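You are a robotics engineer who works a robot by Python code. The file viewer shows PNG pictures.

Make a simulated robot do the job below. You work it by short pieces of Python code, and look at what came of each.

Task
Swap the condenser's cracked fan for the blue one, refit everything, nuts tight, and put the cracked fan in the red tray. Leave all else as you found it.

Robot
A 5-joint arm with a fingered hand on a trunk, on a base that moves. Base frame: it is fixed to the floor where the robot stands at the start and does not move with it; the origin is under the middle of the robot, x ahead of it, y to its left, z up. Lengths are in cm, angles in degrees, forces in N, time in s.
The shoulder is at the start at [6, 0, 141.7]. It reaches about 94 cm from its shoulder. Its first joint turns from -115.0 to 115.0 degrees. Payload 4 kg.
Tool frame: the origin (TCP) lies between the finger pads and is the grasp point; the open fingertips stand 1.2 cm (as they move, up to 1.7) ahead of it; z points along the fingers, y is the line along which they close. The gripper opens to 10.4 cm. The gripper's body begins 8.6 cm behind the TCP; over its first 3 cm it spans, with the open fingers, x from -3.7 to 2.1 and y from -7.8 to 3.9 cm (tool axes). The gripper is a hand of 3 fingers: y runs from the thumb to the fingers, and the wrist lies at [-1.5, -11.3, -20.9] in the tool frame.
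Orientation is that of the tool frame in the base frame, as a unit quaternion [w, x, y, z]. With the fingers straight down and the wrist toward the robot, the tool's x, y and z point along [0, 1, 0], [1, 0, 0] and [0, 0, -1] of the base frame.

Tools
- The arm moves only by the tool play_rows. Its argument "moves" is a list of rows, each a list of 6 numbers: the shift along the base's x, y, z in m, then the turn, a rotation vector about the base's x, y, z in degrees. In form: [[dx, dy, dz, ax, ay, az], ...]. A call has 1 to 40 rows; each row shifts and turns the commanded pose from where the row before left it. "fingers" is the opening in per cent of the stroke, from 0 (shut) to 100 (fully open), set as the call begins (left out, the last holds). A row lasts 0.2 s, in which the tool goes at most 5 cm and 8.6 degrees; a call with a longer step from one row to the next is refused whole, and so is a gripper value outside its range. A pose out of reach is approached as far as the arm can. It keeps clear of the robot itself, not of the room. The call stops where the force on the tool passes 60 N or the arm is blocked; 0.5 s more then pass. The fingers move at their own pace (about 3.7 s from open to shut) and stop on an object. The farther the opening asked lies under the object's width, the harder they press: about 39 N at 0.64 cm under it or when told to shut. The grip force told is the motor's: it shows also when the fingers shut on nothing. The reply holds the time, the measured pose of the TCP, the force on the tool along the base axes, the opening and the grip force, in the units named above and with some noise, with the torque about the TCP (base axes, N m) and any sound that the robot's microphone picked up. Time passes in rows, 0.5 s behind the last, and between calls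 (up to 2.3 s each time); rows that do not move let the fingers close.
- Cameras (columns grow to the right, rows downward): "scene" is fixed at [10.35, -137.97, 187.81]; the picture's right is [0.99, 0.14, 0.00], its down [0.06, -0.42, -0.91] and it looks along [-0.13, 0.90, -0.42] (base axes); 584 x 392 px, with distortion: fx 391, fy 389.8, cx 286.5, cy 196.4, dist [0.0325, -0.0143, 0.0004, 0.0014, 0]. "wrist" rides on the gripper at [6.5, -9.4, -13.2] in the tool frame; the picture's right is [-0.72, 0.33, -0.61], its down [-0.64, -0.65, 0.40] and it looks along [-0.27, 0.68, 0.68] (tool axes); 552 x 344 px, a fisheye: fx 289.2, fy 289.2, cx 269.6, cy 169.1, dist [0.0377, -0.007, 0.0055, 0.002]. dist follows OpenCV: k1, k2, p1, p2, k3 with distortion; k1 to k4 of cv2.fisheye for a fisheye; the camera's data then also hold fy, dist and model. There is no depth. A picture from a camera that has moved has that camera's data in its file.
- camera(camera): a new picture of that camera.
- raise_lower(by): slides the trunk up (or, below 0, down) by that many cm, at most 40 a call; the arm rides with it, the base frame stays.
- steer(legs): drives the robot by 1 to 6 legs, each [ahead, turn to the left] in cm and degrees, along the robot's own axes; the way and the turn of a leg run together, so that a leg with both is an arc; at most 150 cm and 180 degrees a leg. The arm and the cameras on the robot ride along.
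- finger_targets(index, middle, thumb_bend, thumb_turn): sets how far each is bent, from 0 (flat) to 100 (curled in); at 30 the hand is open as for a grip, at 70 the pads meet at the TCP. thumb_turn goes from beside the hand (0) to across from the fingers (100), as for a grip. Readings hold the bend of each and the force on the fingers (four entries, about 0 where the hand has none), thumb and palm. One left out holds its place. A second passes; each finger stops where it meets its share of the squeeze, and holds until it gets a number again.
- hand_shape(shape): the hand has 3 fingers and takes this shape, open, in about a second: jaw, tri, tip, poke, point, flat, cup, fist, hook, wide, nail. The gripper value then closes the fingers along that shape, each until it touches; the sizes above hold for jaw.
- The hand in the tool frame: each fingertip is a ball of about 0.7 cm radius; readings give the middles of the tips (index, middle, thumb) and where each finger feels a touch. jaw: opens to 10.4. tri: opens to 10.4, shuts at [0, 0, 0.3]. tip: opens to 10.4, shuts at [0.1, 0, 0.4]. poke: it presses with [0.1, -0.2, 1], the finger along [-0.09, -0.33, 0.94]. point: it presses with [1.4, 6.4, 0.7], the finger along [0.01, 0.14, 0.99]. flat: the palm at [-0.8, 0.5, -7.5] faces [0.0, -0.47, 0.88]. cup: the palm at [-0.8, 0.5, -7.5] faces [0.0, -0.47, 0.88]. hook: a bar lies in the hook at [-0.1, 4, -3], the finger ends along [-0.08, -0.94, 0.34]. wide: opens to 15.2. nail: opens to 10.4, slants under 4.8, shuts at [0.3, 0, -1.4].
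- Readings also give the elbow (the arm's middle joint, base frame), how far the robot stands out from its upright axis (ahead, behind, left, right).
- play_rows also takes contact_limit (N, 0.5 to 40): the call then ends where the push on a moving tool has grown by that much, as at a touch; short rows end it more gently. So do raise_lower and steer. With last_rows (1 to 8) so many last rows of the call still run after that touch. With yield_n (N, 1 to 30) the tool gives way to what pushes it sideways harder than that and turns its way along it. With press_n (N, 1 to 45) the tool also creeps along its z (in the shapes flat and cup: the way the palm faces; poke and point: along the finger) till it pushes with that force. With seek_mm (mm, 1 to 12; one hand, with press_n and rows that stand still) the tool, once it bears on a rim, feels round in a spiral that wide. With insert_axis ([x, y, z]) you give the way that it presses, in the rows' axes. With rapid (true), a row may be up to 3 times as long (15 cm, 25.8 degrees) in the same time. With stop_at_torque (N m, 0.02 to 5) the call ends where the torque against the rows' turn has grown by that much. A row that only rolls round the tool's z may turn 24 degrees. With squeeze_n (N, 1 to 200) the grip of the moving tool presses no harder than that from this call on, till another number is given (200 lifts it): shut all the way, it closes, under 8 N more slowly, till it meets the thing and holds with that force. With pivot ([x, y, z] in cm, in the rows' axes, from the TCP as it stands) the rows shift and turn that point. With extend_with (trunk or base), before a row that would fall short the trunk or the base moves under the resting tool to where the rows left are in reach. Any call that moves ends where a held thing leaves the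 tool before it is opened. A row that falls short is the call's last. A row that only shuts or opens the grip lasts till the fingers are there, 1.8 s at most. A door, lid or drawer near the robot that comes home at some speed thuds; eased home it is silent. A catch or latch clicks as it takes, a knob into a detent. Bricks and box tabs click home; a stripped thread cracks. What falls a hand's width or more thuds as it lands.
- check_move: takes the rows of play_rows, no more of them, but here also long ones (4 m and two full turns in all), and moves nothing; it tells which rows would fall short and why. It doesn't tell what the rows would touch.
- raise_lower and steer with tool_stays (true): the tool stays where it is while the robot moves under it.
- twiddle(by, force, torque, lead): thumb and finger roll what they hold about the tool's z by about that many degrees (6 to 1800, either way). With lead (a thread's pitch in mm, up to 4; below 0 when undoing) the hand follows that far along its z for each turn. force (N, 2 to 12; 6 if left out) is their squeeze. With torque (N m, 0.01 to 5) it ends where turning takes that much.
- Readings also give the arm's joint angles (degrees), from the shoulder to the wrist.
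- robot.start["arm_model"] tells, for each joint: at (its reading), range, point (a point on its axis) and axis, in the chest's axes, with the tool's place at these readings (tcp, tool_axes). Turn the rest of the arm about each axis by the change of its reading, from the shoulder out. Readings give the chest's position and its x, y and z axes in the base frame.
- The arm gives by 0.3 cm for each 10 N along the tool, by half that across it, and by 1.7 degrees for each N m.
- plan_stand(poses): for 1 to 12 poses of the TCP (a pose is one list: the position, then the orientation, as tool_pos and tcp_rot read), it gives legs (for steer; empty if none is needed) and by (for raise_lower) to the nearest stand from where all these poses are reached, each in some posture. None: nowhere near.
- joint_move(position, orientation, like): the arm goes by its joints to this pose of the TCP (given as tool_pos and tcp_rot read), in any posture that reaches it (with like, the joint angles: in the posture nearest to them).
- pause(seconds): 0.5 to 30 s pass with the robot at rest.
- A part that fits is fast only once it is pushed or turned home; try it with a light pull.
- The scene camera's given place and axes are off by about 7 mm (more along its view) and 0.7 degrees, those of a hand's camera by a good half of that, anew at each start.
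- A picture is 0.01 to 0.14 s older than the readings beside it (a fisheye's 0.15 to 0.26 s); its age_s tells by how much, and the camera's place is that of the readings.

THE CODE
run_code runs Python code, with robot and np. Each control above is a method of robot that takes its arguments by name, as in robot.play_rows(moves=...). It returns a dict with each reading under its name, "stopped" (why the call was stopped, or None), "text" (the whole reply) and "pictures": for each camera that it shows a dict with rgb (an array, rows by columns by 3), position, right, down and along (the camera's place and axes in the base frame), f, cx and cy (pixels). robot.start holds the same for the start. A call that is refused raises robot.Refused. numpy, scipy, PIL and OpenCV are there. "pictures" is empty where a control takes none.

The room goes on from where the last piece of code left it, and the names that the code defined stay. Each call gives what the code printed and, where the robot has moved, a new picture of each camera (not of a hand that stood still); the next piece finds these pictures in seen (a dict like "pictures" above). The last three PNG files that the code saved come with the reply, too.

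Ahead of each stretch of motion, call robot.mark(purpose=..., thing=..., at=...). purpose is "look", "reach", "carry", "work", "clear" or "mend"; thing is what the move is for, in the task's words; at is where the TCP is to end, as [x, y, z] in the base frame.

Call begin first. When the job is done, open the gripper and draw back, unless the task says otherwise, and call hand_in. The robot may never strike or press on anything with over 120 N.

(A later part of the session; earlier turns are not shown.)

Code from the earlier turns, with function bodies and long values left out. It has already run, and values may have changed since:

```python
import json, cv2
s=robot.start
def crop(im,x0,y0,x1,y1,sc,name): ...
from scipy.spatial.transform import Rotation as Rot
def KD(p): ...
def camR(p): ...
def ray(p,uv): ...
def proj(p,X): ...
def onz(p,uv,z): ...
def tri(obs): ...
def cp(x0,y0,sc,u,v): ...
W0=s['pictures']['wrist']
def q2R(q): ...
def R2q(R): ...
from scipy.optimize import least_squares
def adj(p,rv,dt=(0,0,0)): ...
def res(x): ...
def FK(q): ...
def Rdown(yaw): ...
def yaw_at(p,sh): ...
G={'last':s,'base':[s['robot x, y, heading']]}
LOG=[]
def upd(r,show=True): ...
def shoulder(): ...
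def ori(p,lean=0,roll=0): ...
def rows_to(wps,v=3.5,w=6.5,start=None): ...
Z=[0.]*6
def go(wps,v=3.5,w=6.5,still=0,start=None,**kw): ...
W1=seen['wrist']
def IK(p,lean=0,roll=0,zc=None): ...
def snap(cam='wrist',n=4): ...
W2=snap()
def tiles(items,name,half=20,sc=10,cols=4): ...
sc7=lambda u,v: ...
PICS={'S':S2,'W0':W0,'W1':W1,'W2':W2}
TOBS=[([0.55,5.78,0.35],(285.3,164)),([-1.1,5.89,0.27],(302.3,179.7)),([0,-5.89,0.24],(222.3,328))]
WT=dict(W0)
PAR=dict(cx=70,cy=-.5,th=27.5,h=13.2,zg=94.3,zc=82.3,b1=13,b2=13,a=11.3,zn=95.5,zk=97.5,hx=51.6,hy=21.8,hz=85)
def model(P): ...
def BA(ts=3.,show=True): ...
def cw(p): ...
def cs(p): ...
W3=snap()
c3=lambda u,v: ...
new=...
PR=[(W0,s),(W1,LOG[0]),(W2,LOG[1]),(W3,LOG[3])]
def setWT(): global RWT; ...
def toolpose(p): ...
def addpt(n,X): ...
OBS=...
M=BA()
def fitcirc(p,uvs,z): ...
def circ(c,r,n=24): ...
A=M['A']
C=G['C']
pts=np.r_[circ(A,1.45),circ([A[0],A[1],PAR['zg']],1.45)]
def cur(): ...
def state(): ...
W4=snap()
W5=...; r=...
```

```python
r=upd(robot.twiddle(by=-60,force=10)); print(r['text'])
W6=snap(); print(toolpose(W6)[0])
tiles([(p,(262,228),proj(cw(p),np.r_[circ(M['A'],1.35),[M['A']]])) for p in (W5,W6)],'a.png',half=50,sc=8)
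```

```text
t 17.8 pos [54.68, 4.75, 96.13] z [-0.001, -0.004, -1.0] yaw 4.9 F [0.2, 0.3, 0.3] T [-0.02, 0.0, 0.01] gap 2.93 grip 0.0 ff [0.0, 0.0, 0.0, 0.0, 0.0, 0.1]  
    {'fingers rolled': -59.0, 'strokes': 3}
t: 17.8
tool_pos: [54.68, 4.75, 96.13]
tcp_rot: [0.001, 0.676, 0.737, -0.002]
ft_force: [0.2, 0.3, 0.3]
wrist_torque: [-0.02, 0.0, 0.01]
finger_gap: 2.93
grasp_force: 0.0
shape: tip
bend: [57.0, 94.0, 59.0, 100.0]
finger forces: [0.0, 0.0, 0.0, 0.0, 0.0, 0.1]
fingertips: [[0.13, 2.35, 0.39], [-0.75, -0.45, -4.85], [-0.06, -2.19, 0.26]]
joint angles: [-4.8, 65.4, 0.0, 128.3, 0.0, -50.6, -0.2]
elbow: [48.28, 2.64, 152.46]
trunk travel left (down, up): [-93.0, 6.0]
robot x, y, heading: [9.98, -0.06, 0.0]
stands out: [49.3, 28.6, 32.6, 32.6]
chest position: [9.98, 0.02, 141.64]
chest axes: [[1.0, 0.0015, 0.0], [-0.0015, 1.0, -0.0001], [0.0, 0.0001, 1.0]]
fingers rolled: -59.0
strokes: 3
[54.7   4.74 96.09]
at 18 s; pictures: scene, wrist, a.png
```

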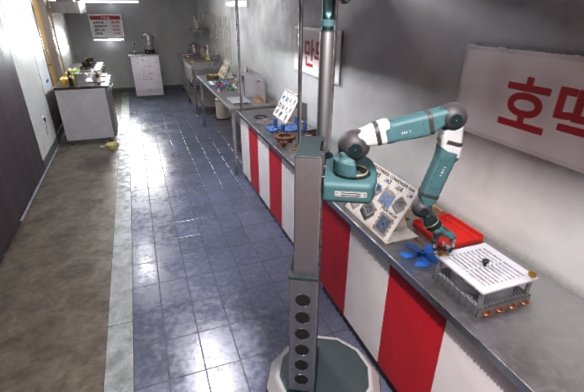

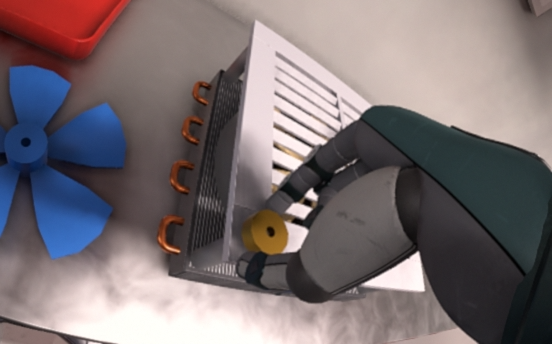

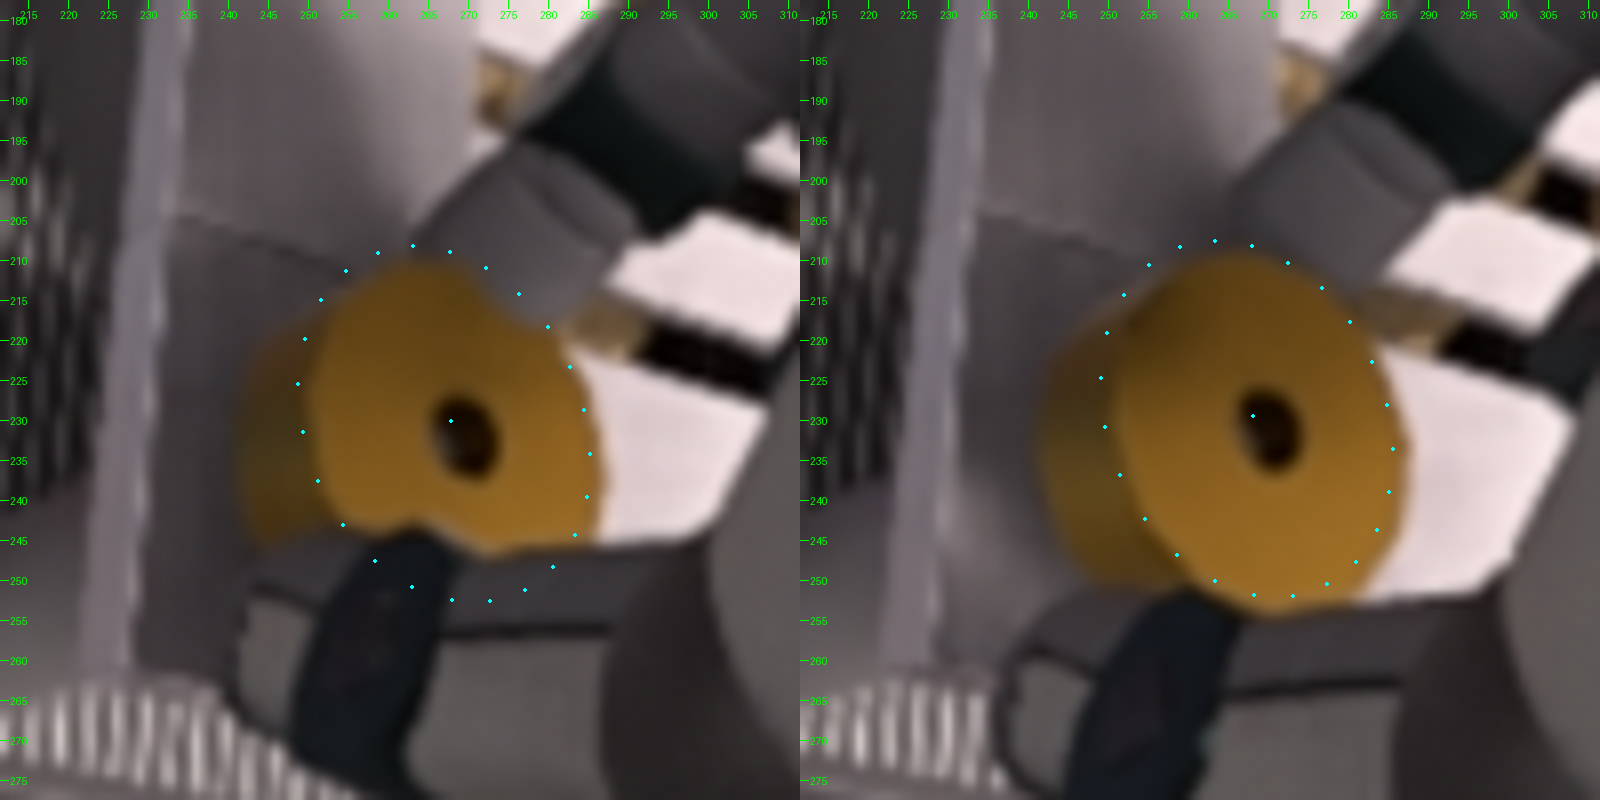

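```python
import time
def hole(p,uv,rad=8,thr=None):
    g=p['rgb'][:,:,0].astype(float); uv=np.array(uv,float)
    for i in range(4):
        y,x=np.mgrid[:g.shape[0],:g.shape[1]]; d=np.hypot(x-uv[0],y-uv[1]); bg=np.median(g[(d>rad)&(d<rad+2)])
        w=np.clip((bg*0.8-g)/(bg*0.3),0,1)*(d<rad); uv=np.array([(w*x).sum(),(w*y).sum()])/w.sum()
    return uv
def shift(p,q,box):
    x0,y0,x1,y1=box; a=cv2.cvtColor(p['rgb'],cv2.COLOR_RGB2GRAY).astype(np.float32); b=cv2.cvtColor(q['rgb'],cv2.COLOR_RGB2GRAY).astype(np.float32)
    w=np.float32([[1,0,x0],[0,1,y0]]); cc,w=cv2.findTransformECC(a[y0:y1,x0:x1],b,w,cv2.MOTION_TRANSLATION,(3,100,1e-6),None,3); return w[:,2]-[x0,y0]
W6=snap()
t0=time.time()
r=upd(robot.twiddle(by=-240,force=7)); print(time.time()-t0)
W7=snap()
for p in (W4,W5,W6,W7): 
    h=hole(p,(270,232)); d=shift(W5,p,(150,150,225,280)); print(h,d,h-d,toolpose(p)[0])
print(proj(cw(W5),[M['A'],M['A']+[0,0,.1]]))
tiles([(p,(262,228),[]) for p in (W6,W7)],'a.png',half=50,sc=8)
```

```text
t 36.4 pos [54.68, 4.76, 96.13] z [-0.001, -0.004, -1.0] yaw 4.9 F [-0.4, 0.7, -0.3] T [0.01, -0.05, 0.02] gap 3.2 grip 0.2 ff [0.1, 0.0, 0.0, 0.0, 0.1, 0.0]  
    {'mean force': [1.67, 1.02, 0.09], 'fingers rolled': -238.0, 'strokes': 8}
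9.871007680892944
[267.24 232.41] [-0.98 -0.06] [268.22 232.47] [54.74  4.78 96.08]
[269.66 231.78] [-0.04 -0.04] [269.69 231.82] [54.74  4.75 96.11]
[270.27 230.9 ] [ 0.17 -0.57] [270.1  231.47] [54.7   4.74 96.09]
[271.18 230.68] [ 0.24 -0.55] [270.95 231.24] [54.7   4.74 96.09]
[[267.85 230.15]
 [268.91 229.72]]
at 36 s; pictures: scene, wrist, a.png
```

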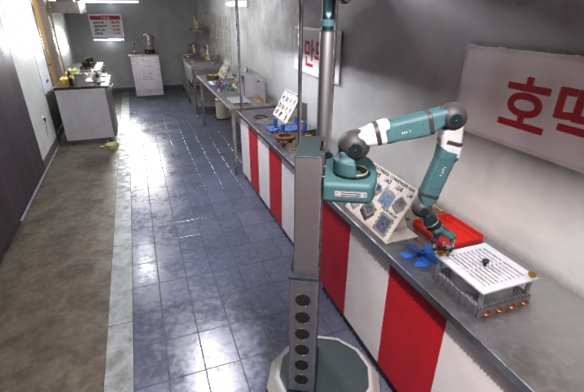

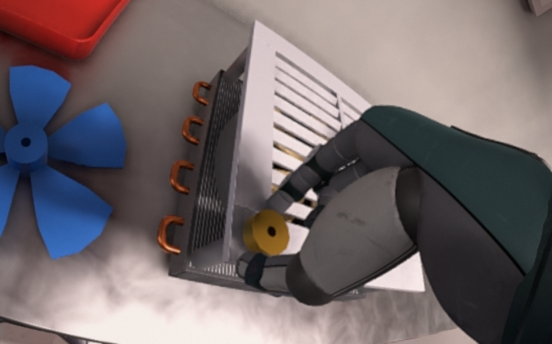

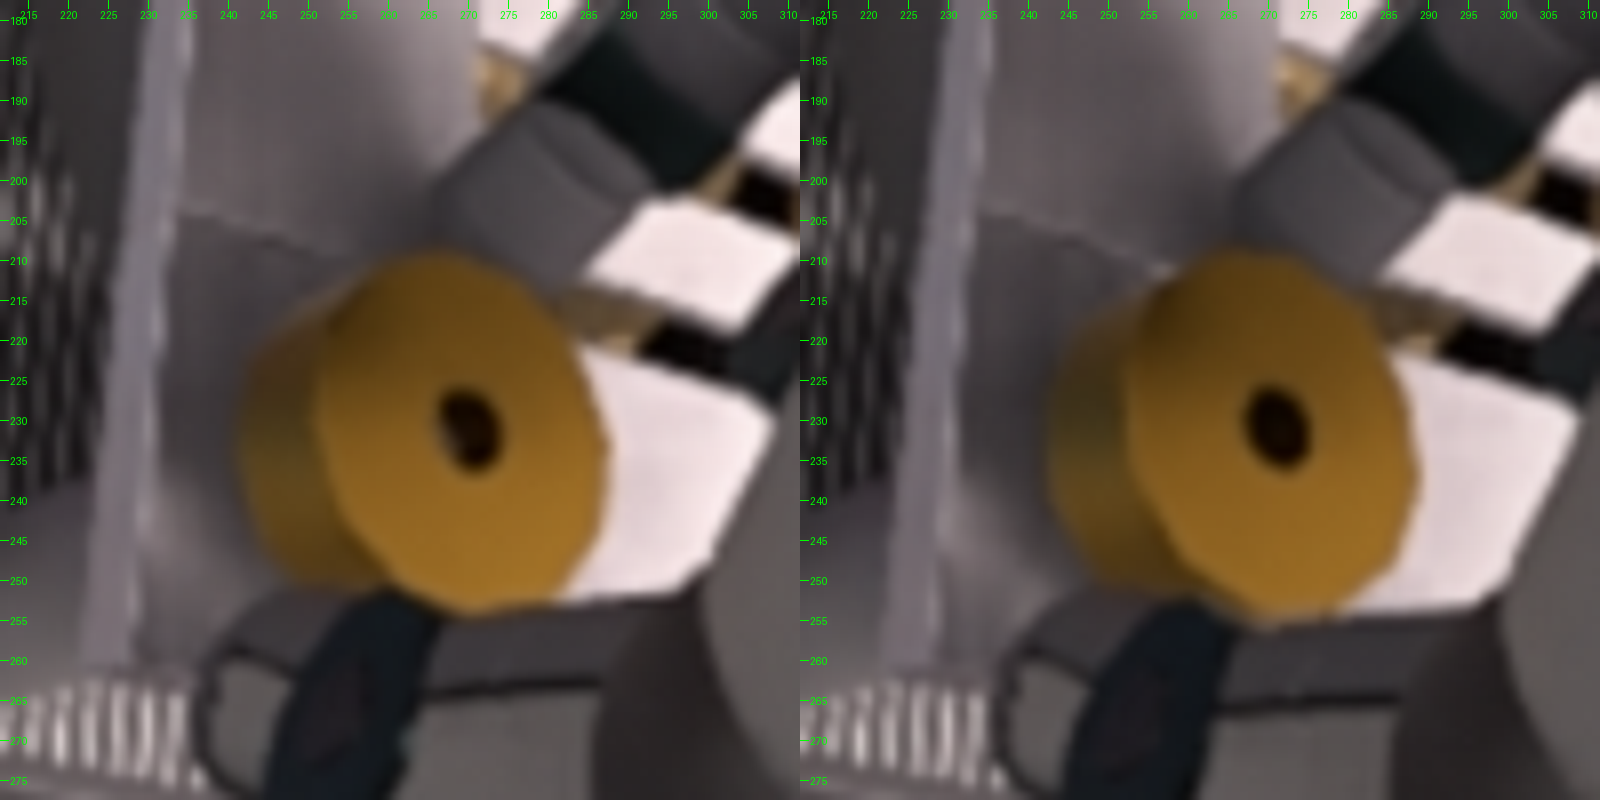

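```python
robot.mark(purpose='work',thing='near grille nut',at=[54.7,4.76,96.6])
r=upd(robot.twiddle(by=-720,force=6,lead=-2.0)); print(r['fingertips'])
W8=snap()
for p in (W7,W8): 
    h=hole(p,(270,232)); d=shift(W5,p,(150,150,225,280)); print(h,d,h-d,toolpose(p)[0])
tiles([(p,(262,228),[]) for p in (W7,W8)],'a.png',half=50,sc=8)
```

```text
t 38.1 pos [54.73, 4.78, 96.12] z [-0.001, -0.004, -1.0] yaw 5.1 F [0.9, 0.6, -0.1] T [-0.01, -0.01, -0.01] gap 2.28 grip 6.2 ff [5.7, 0.1, 0.1, 0.0, 4.3, 0.0] STOP the wrist has no room to roll
    {'mean force': [1.15, 0.15, -0.16], 'touch': [[-0.05, 1.45, 0.43], None, [0.08, -1.18, 0.25]], 'fingers rolled': 0.0, 'strokes': 0}
[[-0.01, 1.89, 0.39], [-0.88, -0.32, -5.75], [0.0, -1.85, 0.28]]
[271.18 230.68] [ 0.24 -0.55] [270.95 231.24] [54.7   4.74 96.09]
[271.18 231.49] [0.11 0.09] [271.08 231.4 ] [54.75  4.77 96.09]
at 38 s; pictures: scene, wrist, a.png
```

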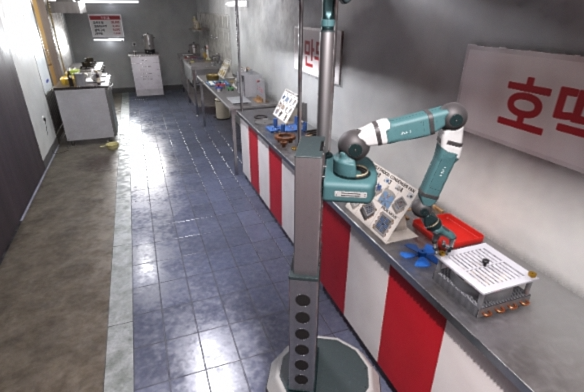

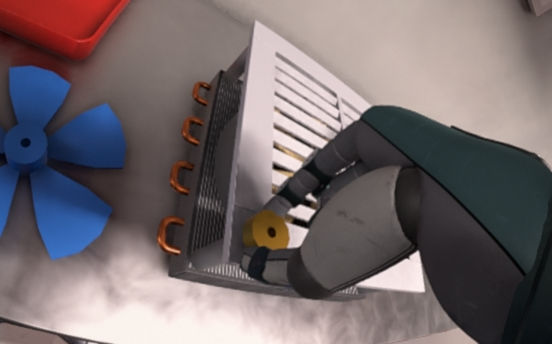

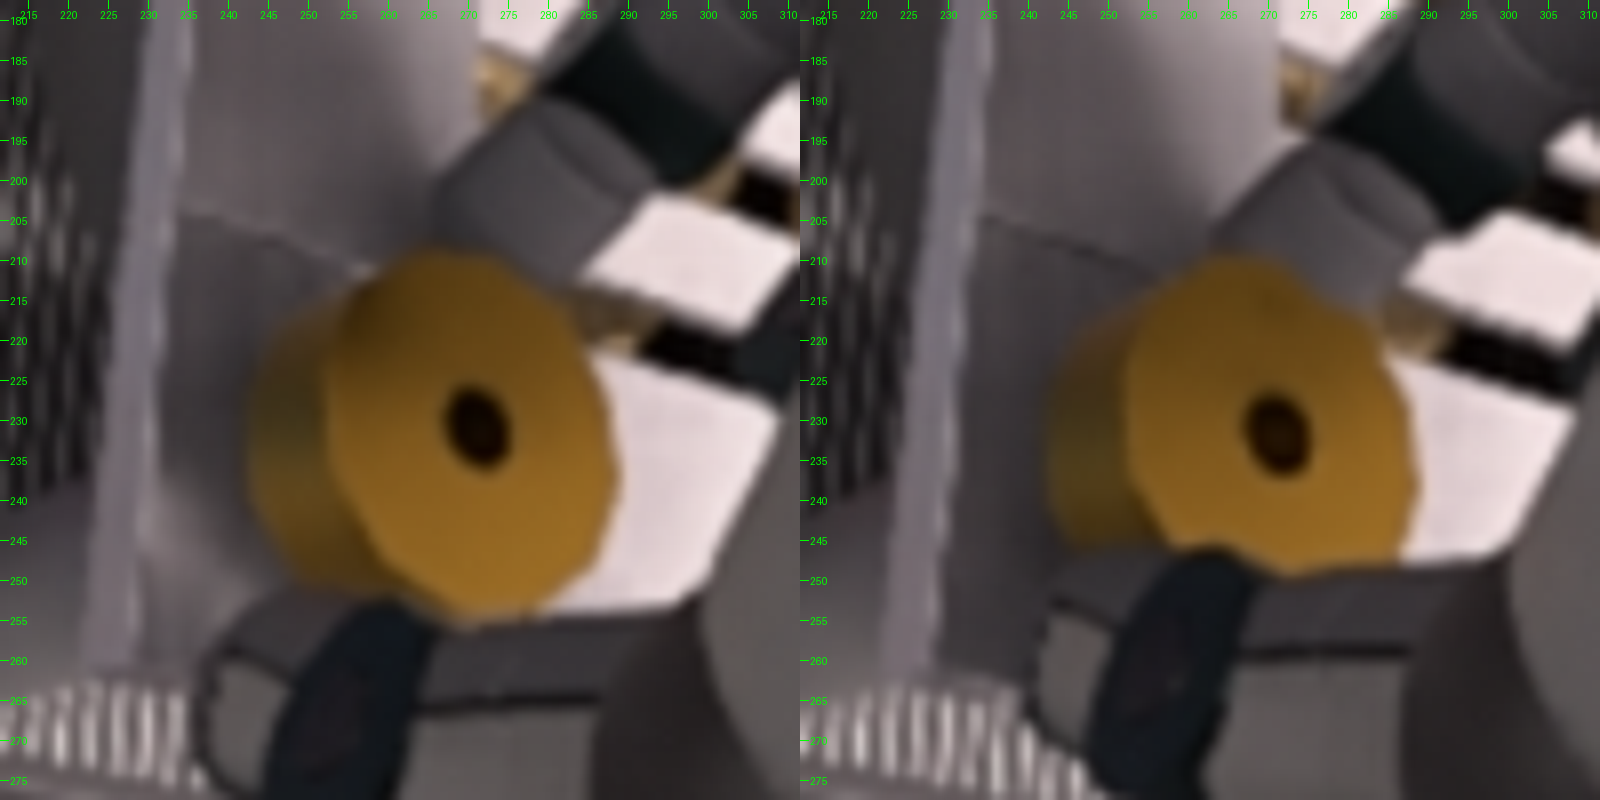

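```python
def nutz(p,h,xy):
    o,d=ray(cw(p),h); t=((np.array(xy[:2])-o[:2])@d[:2])/(d[:2]@d[:2]); return o+t*d
HA=[W5,W6,W7,W8]
r=upd(robot.twiddle(by=-360,force=6)); HA.append(snap())
for p in HA: 
    h=hole(p,(271,231)); print(h,nutz(p,h,M['A']),toolpose(p)[0])
tiles([(p,(262,228),[]) for p in HA[-2:]],'a.png',half=50,sc=8)
```

```text
t 60.6 pos [54.68, 4.76, 96.13] z [-0.001, -0.004, -1.0] yaw 4.9 F [-0.5, 0.7, -0.1] T [0.03, -0.04, 0.0] gap 3.32 grip 0.0 ff [0.0, 0.0, 0.0, 0.0, 0.1, 0.0]  
    {'fingers rolled': -358.0, 'strokes': 11}
[269.66 231.78] [54.66  4.75 96.36] [54.74  4.75 96.11]
[270.27 230.9 ] [54.66  4.76 96.39] [54.7   4.74 96.09]
[271.18 230.68] [54.66  4.75 96.47] [54.7   4.74 96.09]
[271.18 231.49] [54.66  4.76 96.48] [54.75  4.77 96.09]
[272.77 229.92] [54.66  4.76 96.61] [54.69  4.75 96.09]
at 61 s; pictures: scene, wrist, a.png
```

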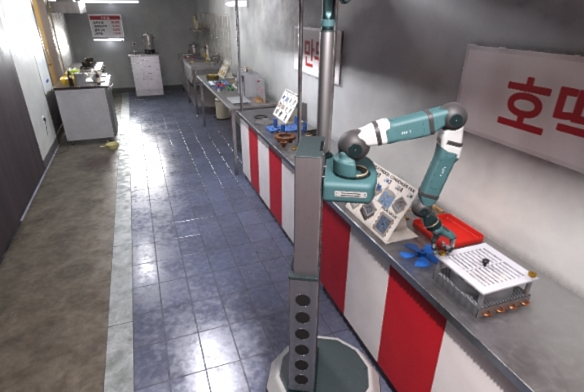

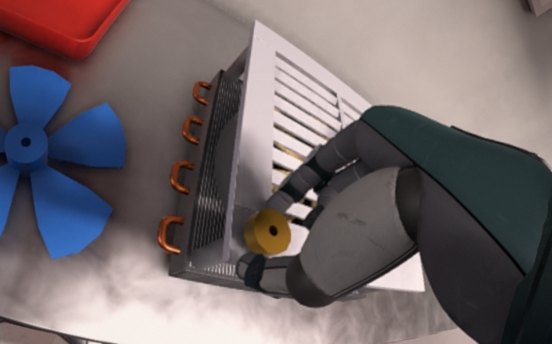

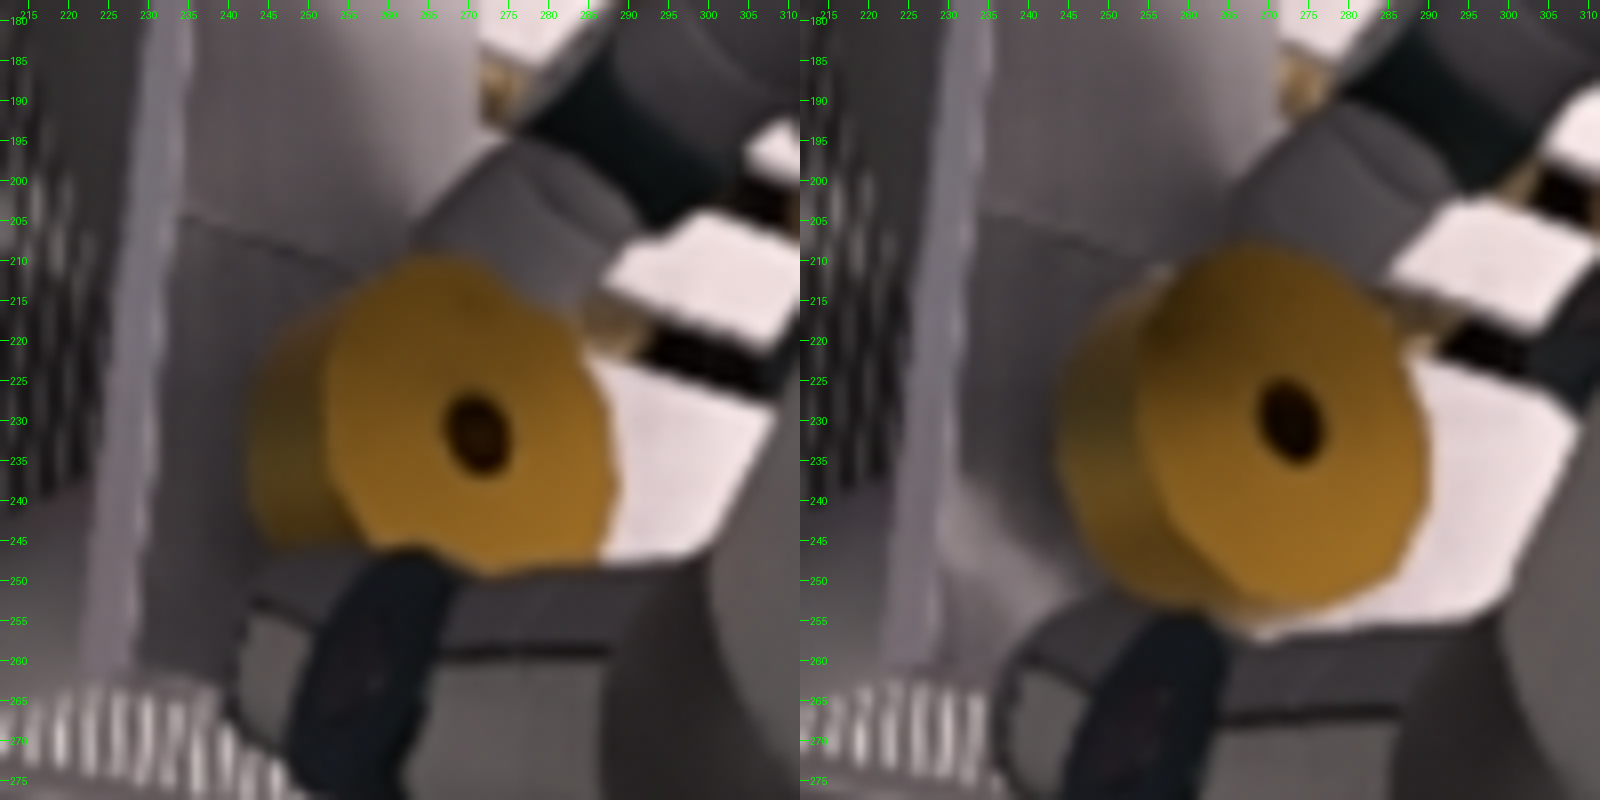

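```python
def rel(d,n=1,still=0,**kw):
    p,R=cur(); d=np.array(d,float); rv=np.degrees((ori(p+d)*ori(p).inv()).as_rotvec())
    return upd(robot.play_rows(moves=[list(map(float,np.r_[d/100,rv]/n))]*n+[Z]*still,**kw))
rel([0.03,0,0.35])
zprev=96.61
for i in range(2):
    r=upd(robot.twiddle(by=-195,force=6)); p=snap(); HA.append(p)
    h=hole(p,(271,231)); X=nutz(p,h,M['A']); print(h,X,toolpose(p)[0])
    if X[2]-zprev<0.04: break
    zprev=X[2]
tiles([(p,(262,228),[]) for p in HA[-2:]],'a.png',half=50,sc=8)
```

```text
t 61.1 pos [54.66, 4.85, 96.38] z [-0.001, -0.004, -1.0] yaw 4.9 F [0.5, 0.1, 0.5] T [0.02, -0.02, 0.02] gap 3.21 grip 0.0 ff [0.0, 0.1, 0.0, 0.0, 0.0, 0.0]  
    {"joints allow a turn about the tool's z of": [0.0, 0.0]}
t 78.1 pos [54.72, 4.93, 96.42] z [-0.001, -0.004, -1.0] yaw 4.9 F [-0.2, -0.3, -0.4] T [0.02, 0.01, 0.01] gap 2.94 grip 0.1 ff [0.1, 0.1, 0.0, 0.0, 0.1, 0.1]  
    {'mean force': [1.03, -0.05, 0.02], 'fingers rolled': -193.0, 'strokes': 7}
[270.24 231.51] [54.66  4.76 96.94] [54.87  4.67 96.46]
t 95.0 pos [54.72, 4.92, 96.43] z [-0.001, -0.004, -1.0] yaw 4.9 F [0.1, -0.1, 1.1] T [0.01, -0.03, -0.02] gap 2.74 grip 0.0 ff [0.0, 0.0, 0.1, 0.1, 0.0, 0.1]  
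    {'mean force': [1.64, 0.48, 0.15], 'fingers rolled': -193.0, 'strokes': 7}
[271.24 231.82] [54.64  4.73 97.01] [54.87  4.67 96.46]
at 95 s; pictures: scene, wrist, a.png
```

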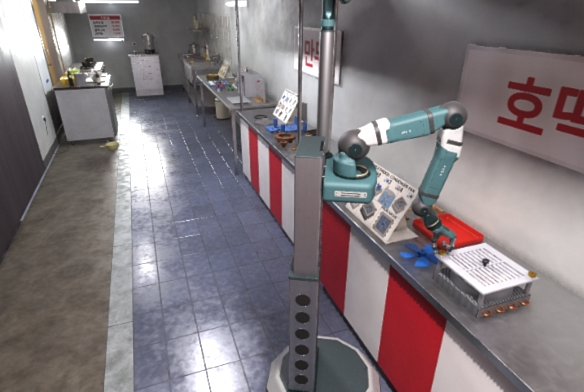

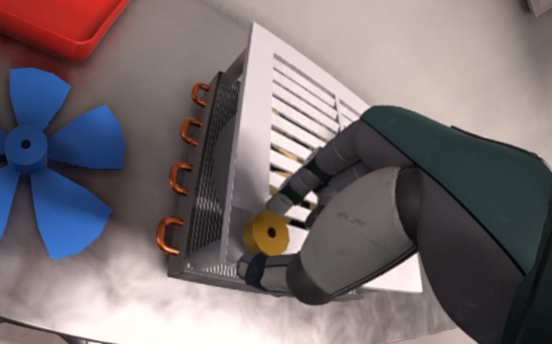

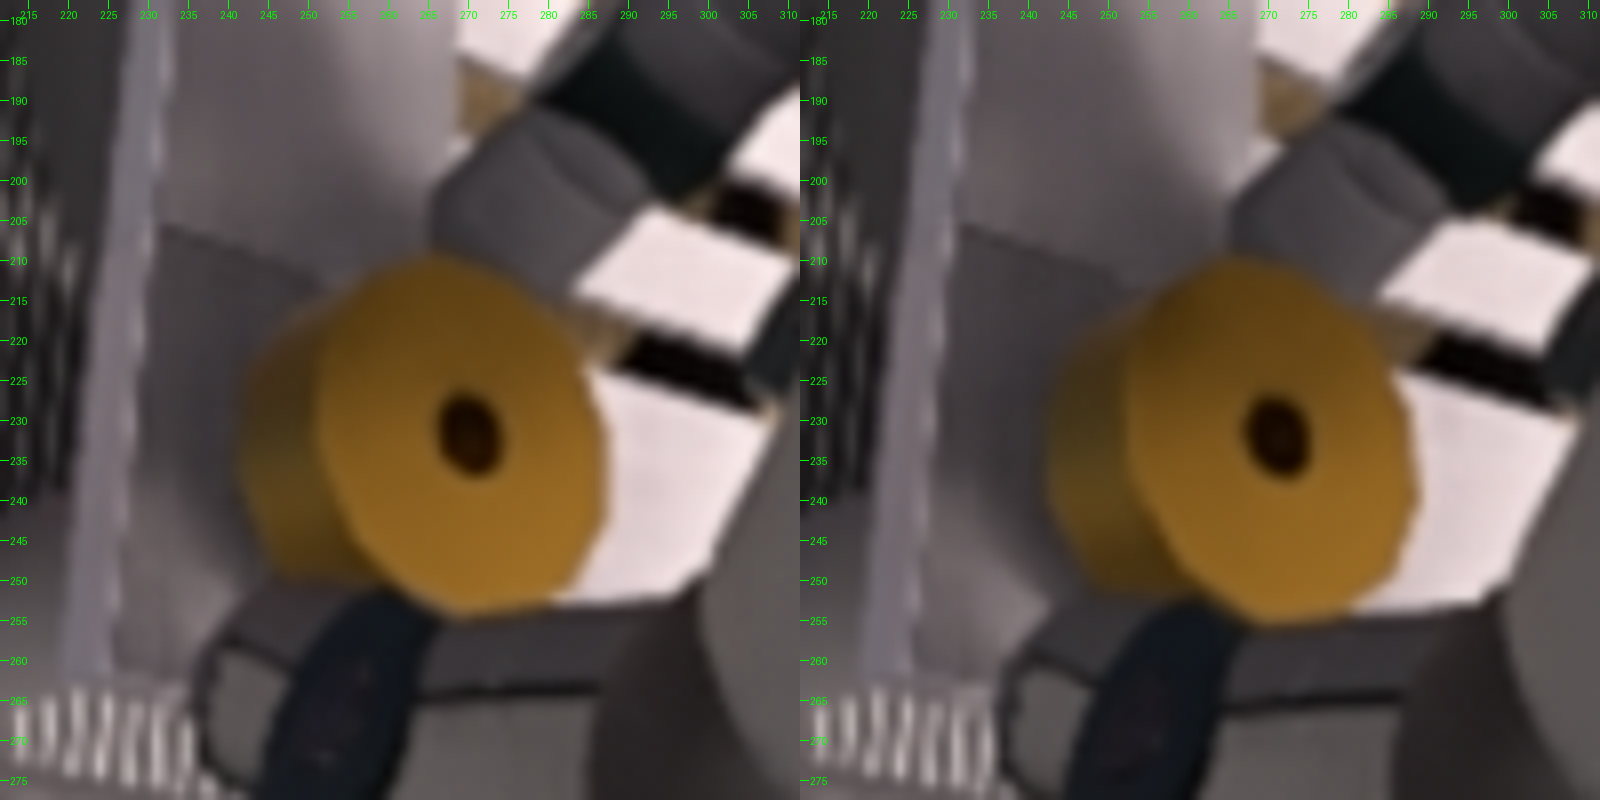

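```python
KF={'p':np.array([54.73,4.80,96.45]),'v':0.04**2,'R':q2R(G['last']['tcp_rot']),'vr':0.1**2}
def kf_meas(r):
    pc,Rc=cur(); m=0.65*np.array(r['tool_pos'])+0.35*pc; k=KF['v']/(KF['v']+0.07**2); KF['p']=KF['p']+k*(m-KF['p']); KF['v']*=1-k
    e=0.5*((q2R(r['tcp_rot'])*KF['R'].inv()).as_rotvec()+(Rc*KF['R'].inv()).as_rotvec()); k=KF['vr']/(KF['vr']+0.15**2); KF['R']=Rot.from_rotvec(k*e)*KF['R']; KF['vr']*=1-k
    print('    est',KF['p'],'cam',pc)
def play(rows,**kw):
    r=upd(robot.play_rows(moves=rows,**kw)); a=np.array(rows)
    KF['p']=KF['p']+a[:,:3].sum(0)*100
    for q in a: KF['R']=Rot.from_rotvec(np.radians(q[3:]))*KF['R']
    L=np.linalg.norm(a[:,:3].sum(0))*100; KF['v']+=(0.005+0.002*L)**2; KF['vr']+=(0.02+0.005*L)**2
    loose=r['stopped'] or any(k in kw for k in('press_n','yield_n','extend_with'))
    if loose: KF['v']=100.; KF['vr']+=0.1**2
    if loose or L>0: kf_meas(r)
    return r
def state():
    p,R=KF['p'],KF['R']
    x=least_squares(lambda x:(ori(p,*x)*R.inv()).as_rotvec(),[0,G['last']['joint angles'][6]]).x
    return np.r_[p,x],R
def go(wps,v=3.5,w=6.5,still=0,pre=0,**kw): return play([Z]*pre+rows_to(wps,v,w)+[Z]*still,**kw)
def rel(d,n=1,still=0,pre=0,**kw):
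    p=KF['p']; d=np.array(d,float); rv=np.degrees((ori(p+d)*ori(p).inv()).as_rotvec())
    return play([Z]*pre+[list(map(float,np.r_[d/100,rv]/n))]*n+[Z]*still,**kw)
s["joints allow a turn about the tool's z of"]=None
r=play([Z],fingers=0,squeeze_n=5); print(r['fingertips'])
Pa=snap()
r=rel([0,0,0.4],n=4,still=2,contact_limit=3); print(r['fingertips'])
Pb=snap()
print(hole(Pa,(271,231)),hole(Pb,(271,231)),shift(Pa,Pb,(205,180,240,275)))
tiles([(p,(262,228),[]) for p in (Pa,Pb)],'a.png',half=50,sc=8)
```

```text
t 96.1 pos [54.89, 4.93, 96.45] z [-0.001, -0.004, -1.0] yaw 4.9 F [0.9, -0.3, -0.3] T [-0.03, -0.06, -0.02] gap 2.41 grip 4.8 ff [4.8, 0.0, 0.0, 0.0, 3.0, 0.0]  
    {'mean force': [0.78, 0.08, 0.13], 'touch': [[-0.1, 1.25, 0.31], None, [0.11, -1.3, 0.28]]}
[[0.04, 1.82, 0.36], [-0.78, -0.3, -4.99], [-0.01, -1.96, 0.29]]
t 97.5 pos [54.69, 4.83, 96.86] z [-0.001, -0.004, -1.0] yaw 5.1 F [0.4, 0.5, -0.3] T [-0.01, 0.01, -0.02] gap 2.3 grip 4.6 ff [4.0, 0.1, 0.1, 0.1, 3.8, 0.0]  
    {'mean force': [0.14, 0.13, -0.72], 'touch': [[-0.18, 1.33, 0.38], None, [0.11, -1.26, 0.28]]}
    est [54.73  4.81 96.85] cam [54.84  4.86 96.84]
[[0.04, 1.82, 0.36], [-0.83, -0.27, -5.62], [-0.01, -1.96, 0.29]]
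[270.35 232.73] [270.06 233.3 ] [-2.26 -0.61]
at 98 s; pictures: scene, wrist, a.png
```

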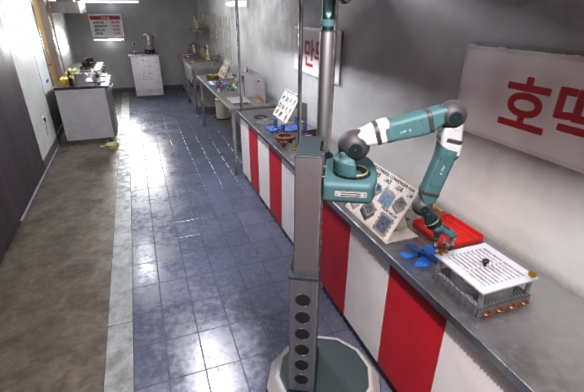

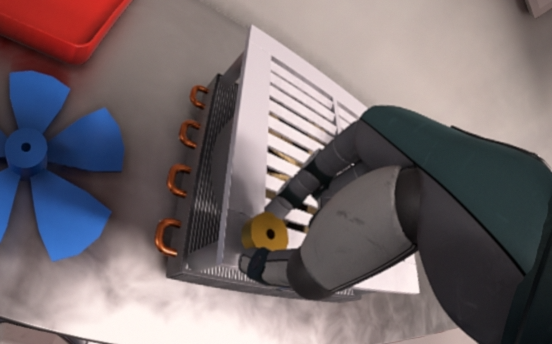

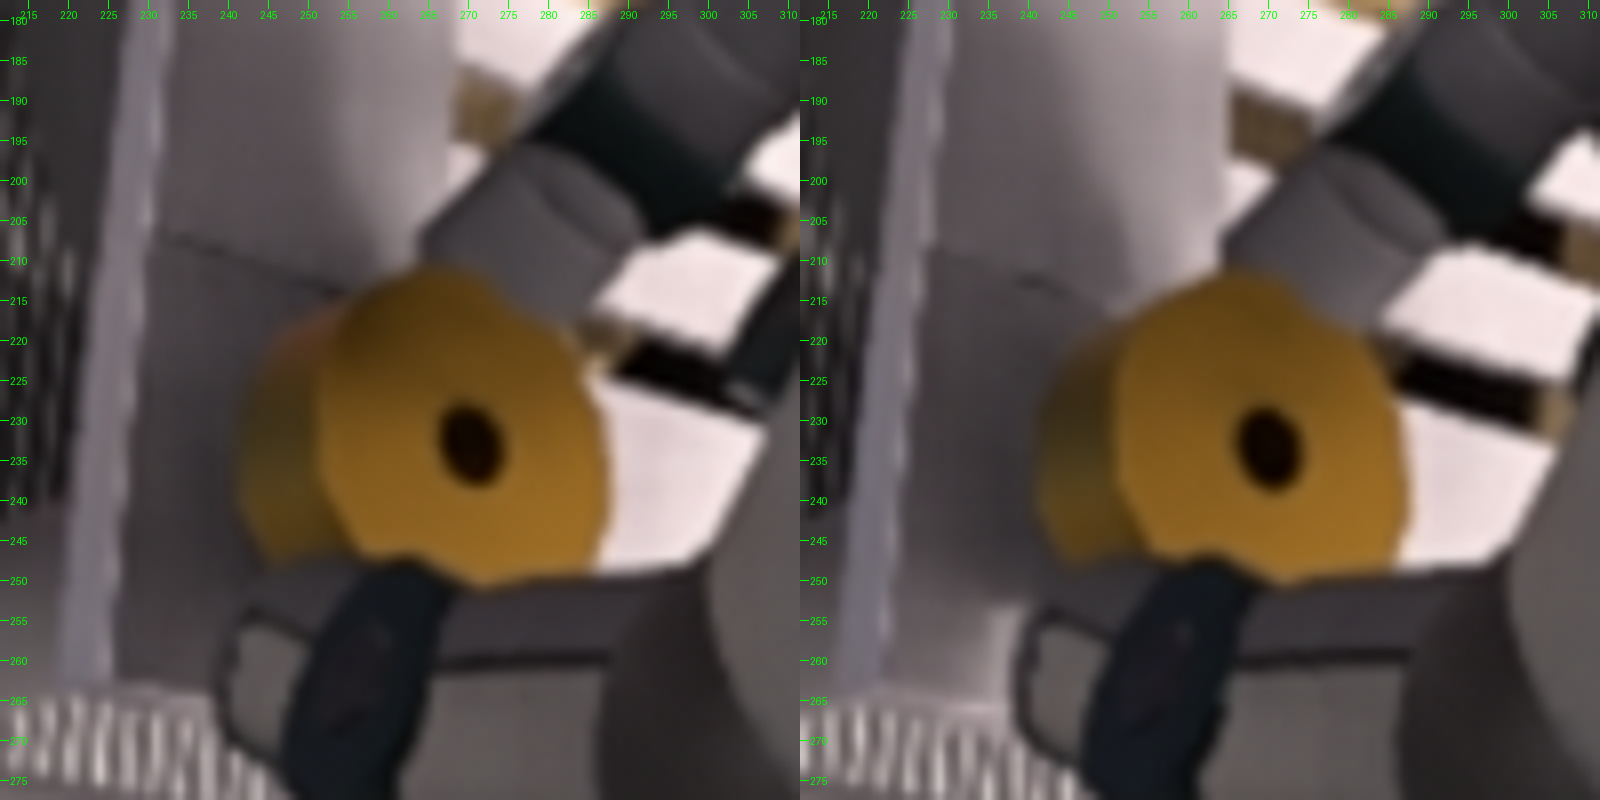

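```python
th=np.radians(PAR['th']); nn=np.array([np.cos(th),np.sin(th),0]); uu=np.array([-nn[1],nn[0],0]); ez=np.array([0,0,1.]); cc=np.array([PAR['cx'],PAR['cy'],0])
def nu(X): return np.array([(X-cc)@nn,(X-cc)@uu,X[2]])
print('tray',nu(onz(cw(W2),c3(205,380),82.7)),nu(onz(cw(W2),c3(375,85),85)),'bend',nu(onz(cw(W2),c3(432,560),84.5)),'fan',nu(M['hub']))
spot={k:cc+a*nn+21.3*uu+82.6*ez for k,a in(('A',6.5),('B',14),('H',21.5))}; print(spot)
REF={'A_off':(np.array([54.73,4.81,96.45]),Pa)}
a=spot['A']
robot.mark(purpose='carry',thing='near grille nut',at=[a[0],a[1],83.9])
rel([0,0,1.6],n=2)
P1=snap()
r=go([[56.5,9,100],[63.5,19,97.5],[a[0],a[1],91],[a[0],a[1],84.8]],v=3.5)
P2=snap(); print(hole(P1,(271,231)),hole(P2,(271,231)))
tiles([(p,(262,228),[]) for p in (P1,P2)],'a.png',half=50,sc=8)
```

```text
tray [ 7.65 28.4  82.7 ] [30.47 28.63 85.  ] bend [ 2.3  14.87 84.5 ] fan [-5.95 28.23 85.27]
{'A': array([65.9 , 21.95, 82.6 ]), 'B': array([72.56, 25.4 , 82.6 ]), 'H': array([79.21, 28.85, 82.6 ])}
t 98.4 pos [54.8, 4.9, 98.51] z [-0.001, -0.004, -1.0] yaw 4.9 F [0.6, -0.2, -0.4] T [-0.03, 0.01, 0.01] gap 2.23 grip 4.4 ff [4.0, 0.0, 0.0, 0.0, 4.0, 0.1]  
    {'touch': [[0.02, 1.26, 0.39], None, [0.11, -1.32, 0.29]]}
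    est [54.76  4.82 98.46] cam [54.98  4.76 98.51]
t 101.3 pos [65.93, 21.98, 84.72] z [-0.003, 0.002, -1.0] yaw 22.0 F [-0.3, 0.1, -1.1] T [0.02, -0.01, 0.02] gap 2.23 grip 4.7 ff [4.0, 0.0, 0.1, 0.0, 4.0, 0.1]  
    {'touch': [[-0.03, 1.35, 0.43], None, [0.15, -1.31, 0.27]]}
    est [65.93 21.96 84.76] cam [66.04 21.99 84.67]
[269.45 233.69] [269.24 233.86]
at 101 s; pictures: scene, wrist, a.png
```

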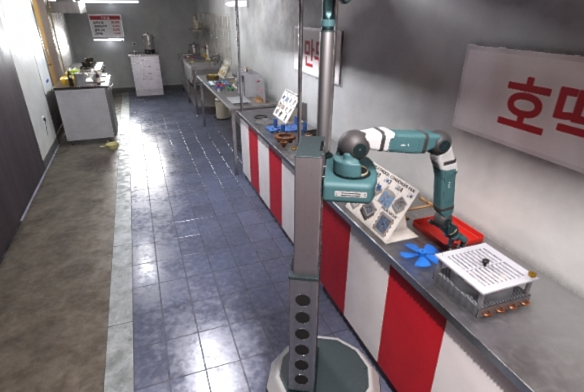

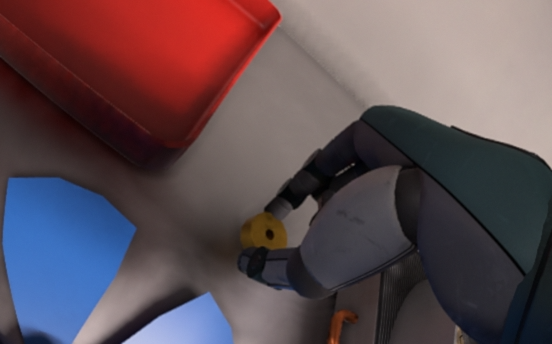

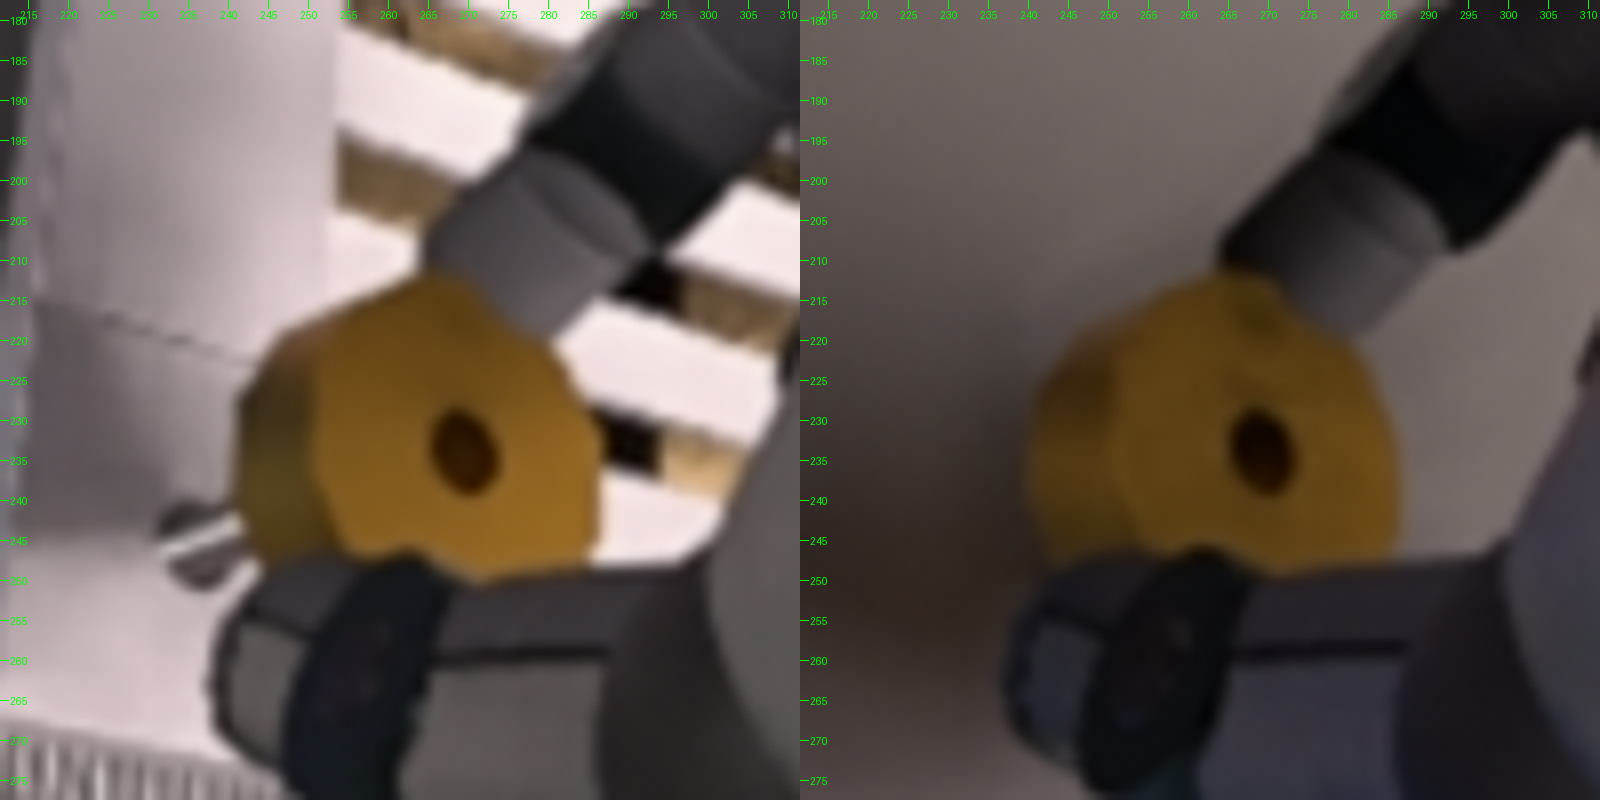

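```python
r=rel([0,0,-1.4],n=10,contact_limit=2.0)
P3=snap(); print(hole(P3,(271,231)))
tiles([(p,(262,228),[]) for p in (P2,P3)],'a.png',half=50,sc=8)
```

```text
t 103.5 pos [65.87, 22.03, 83.62] z [-0.003, 0.002, -1.0] yaw 22.0 F [-0.1, 0.5, 1.8] T [-0.01, -0.01, 0.0] gap 2.22 grip 5.0 ff [4.4, 0.0, 0.0, 0.0, 4.6, 0.0]  
    {'touch': [[-0.08, 1.28, 0.41], None, [0.11, -1.12, 0.36]]}
    est [65.93 21.98 83.42] cam [66.03 21.99 83.46]
[269.73 232.83]
at 104 s; pictures: scene, wrist, a.png
```

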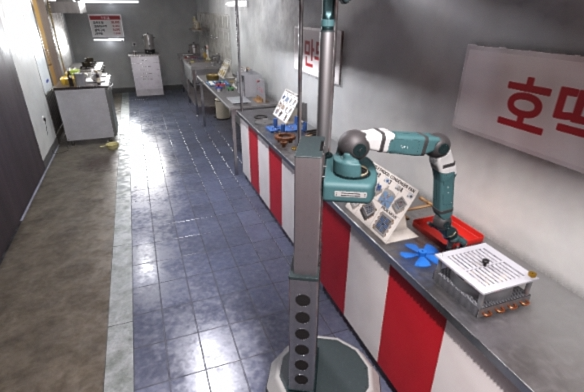

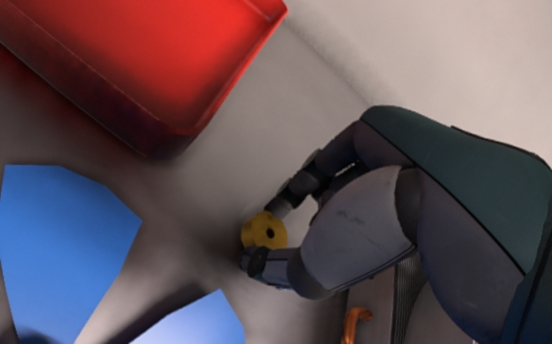

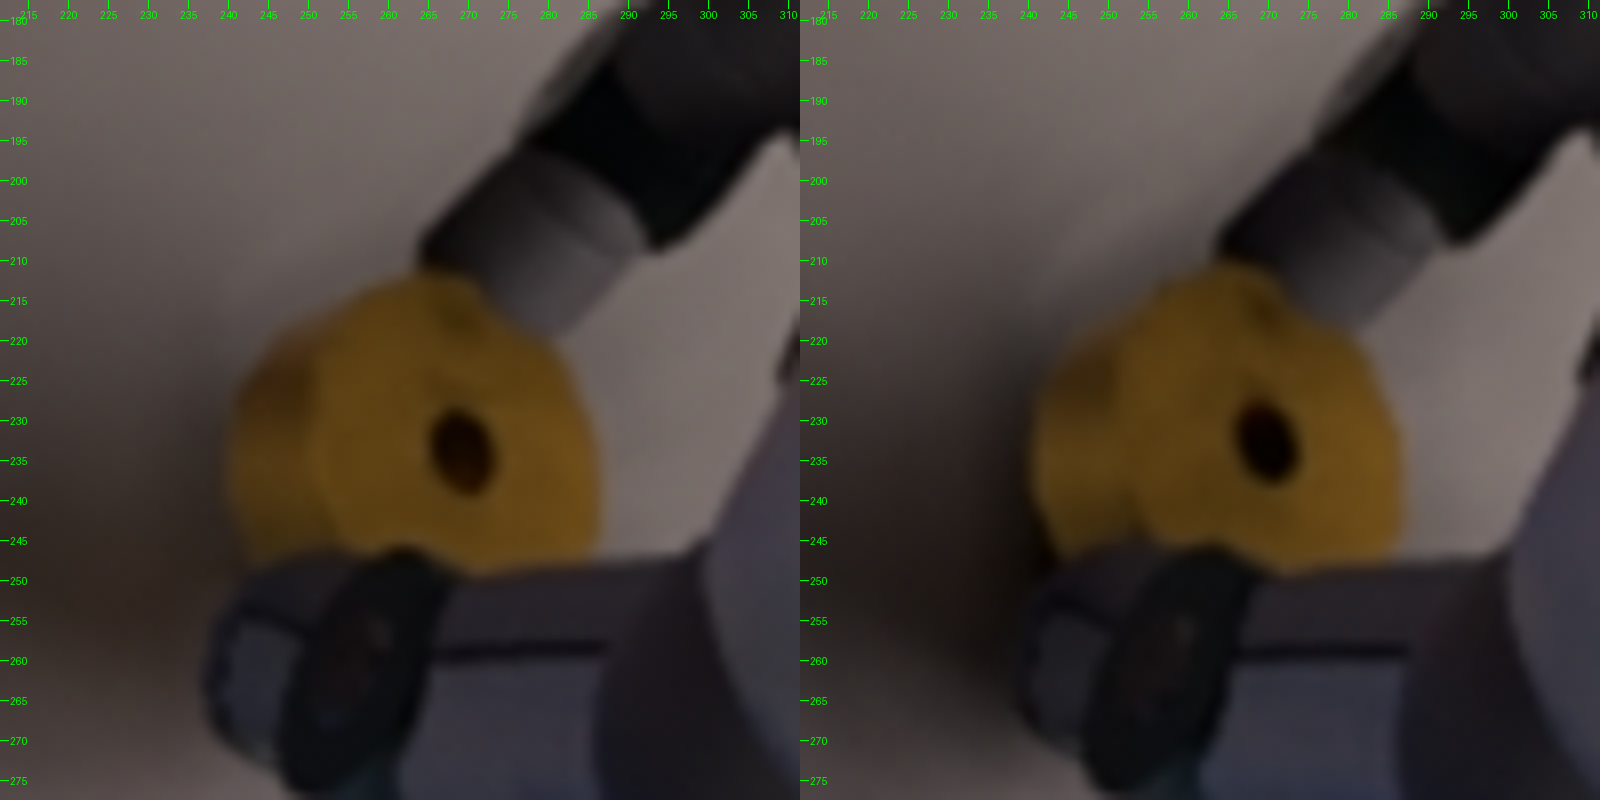

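```python
robot.mark(purpose='clear',thing='near grille nut',at=[65.9,22,90])
r=play([Z],fingers=40); REF['A_down']=(KF['p'].copy(),snap()); print(hole(REF['A_down'][1],(271,231)))
b=M['B']
robot.mark(purpose='reach',thing='far grille nut',at=[b[0],b[1],96.25])
r=go([[65.93,21.98,90],[68,19,99],[79,3,102.5],[b[0],b[1],99.5]],v=4.5,still=1)
W9=snap(); PR.append((W9,r))
crop(W9['rgb'],0,0,552,344,3,'a.png')
print(proj(cw(W9),[M['B'],M['FR'],M['K'],M['FL']]))
```

```text
t 104.8 pos [65.8, 21.97, 83.43] z [-0.003, 0.002, -1.0] yaw 22.0 F [0.0, 0.8, -0.4] T [0.0, -0.04, 0.0] gap 4.18 grip 0.1 ff [0.1, 0.0, 0.1, 0.0, 0.0, 0.0]  
    {'mean force': [-0.06, 0.05, 0.68]}
[270.34 233.11]
t 108.2 pos [84.99, -4.86, 99.5] z [-0.0, -0.003, -1.0] yaw -4.9 F [-0.2, 0.4, 0.3] T [0.0, -0.03, -0.02] gap 4.21 grip 0.1 ff [0.1, 0.0, 0.0, 0.1, 0.0, 0.1]  
    est [85.11 -4.82 99.5 ] cam [85.25 -4.85 99.49]
[[ 236.79  244.37]
 [ 244.57  226.48]
 [  58.09  458.51]
 [-139.12  155.06]]
at 108 s; pictures: scene, wrist, a.png
```

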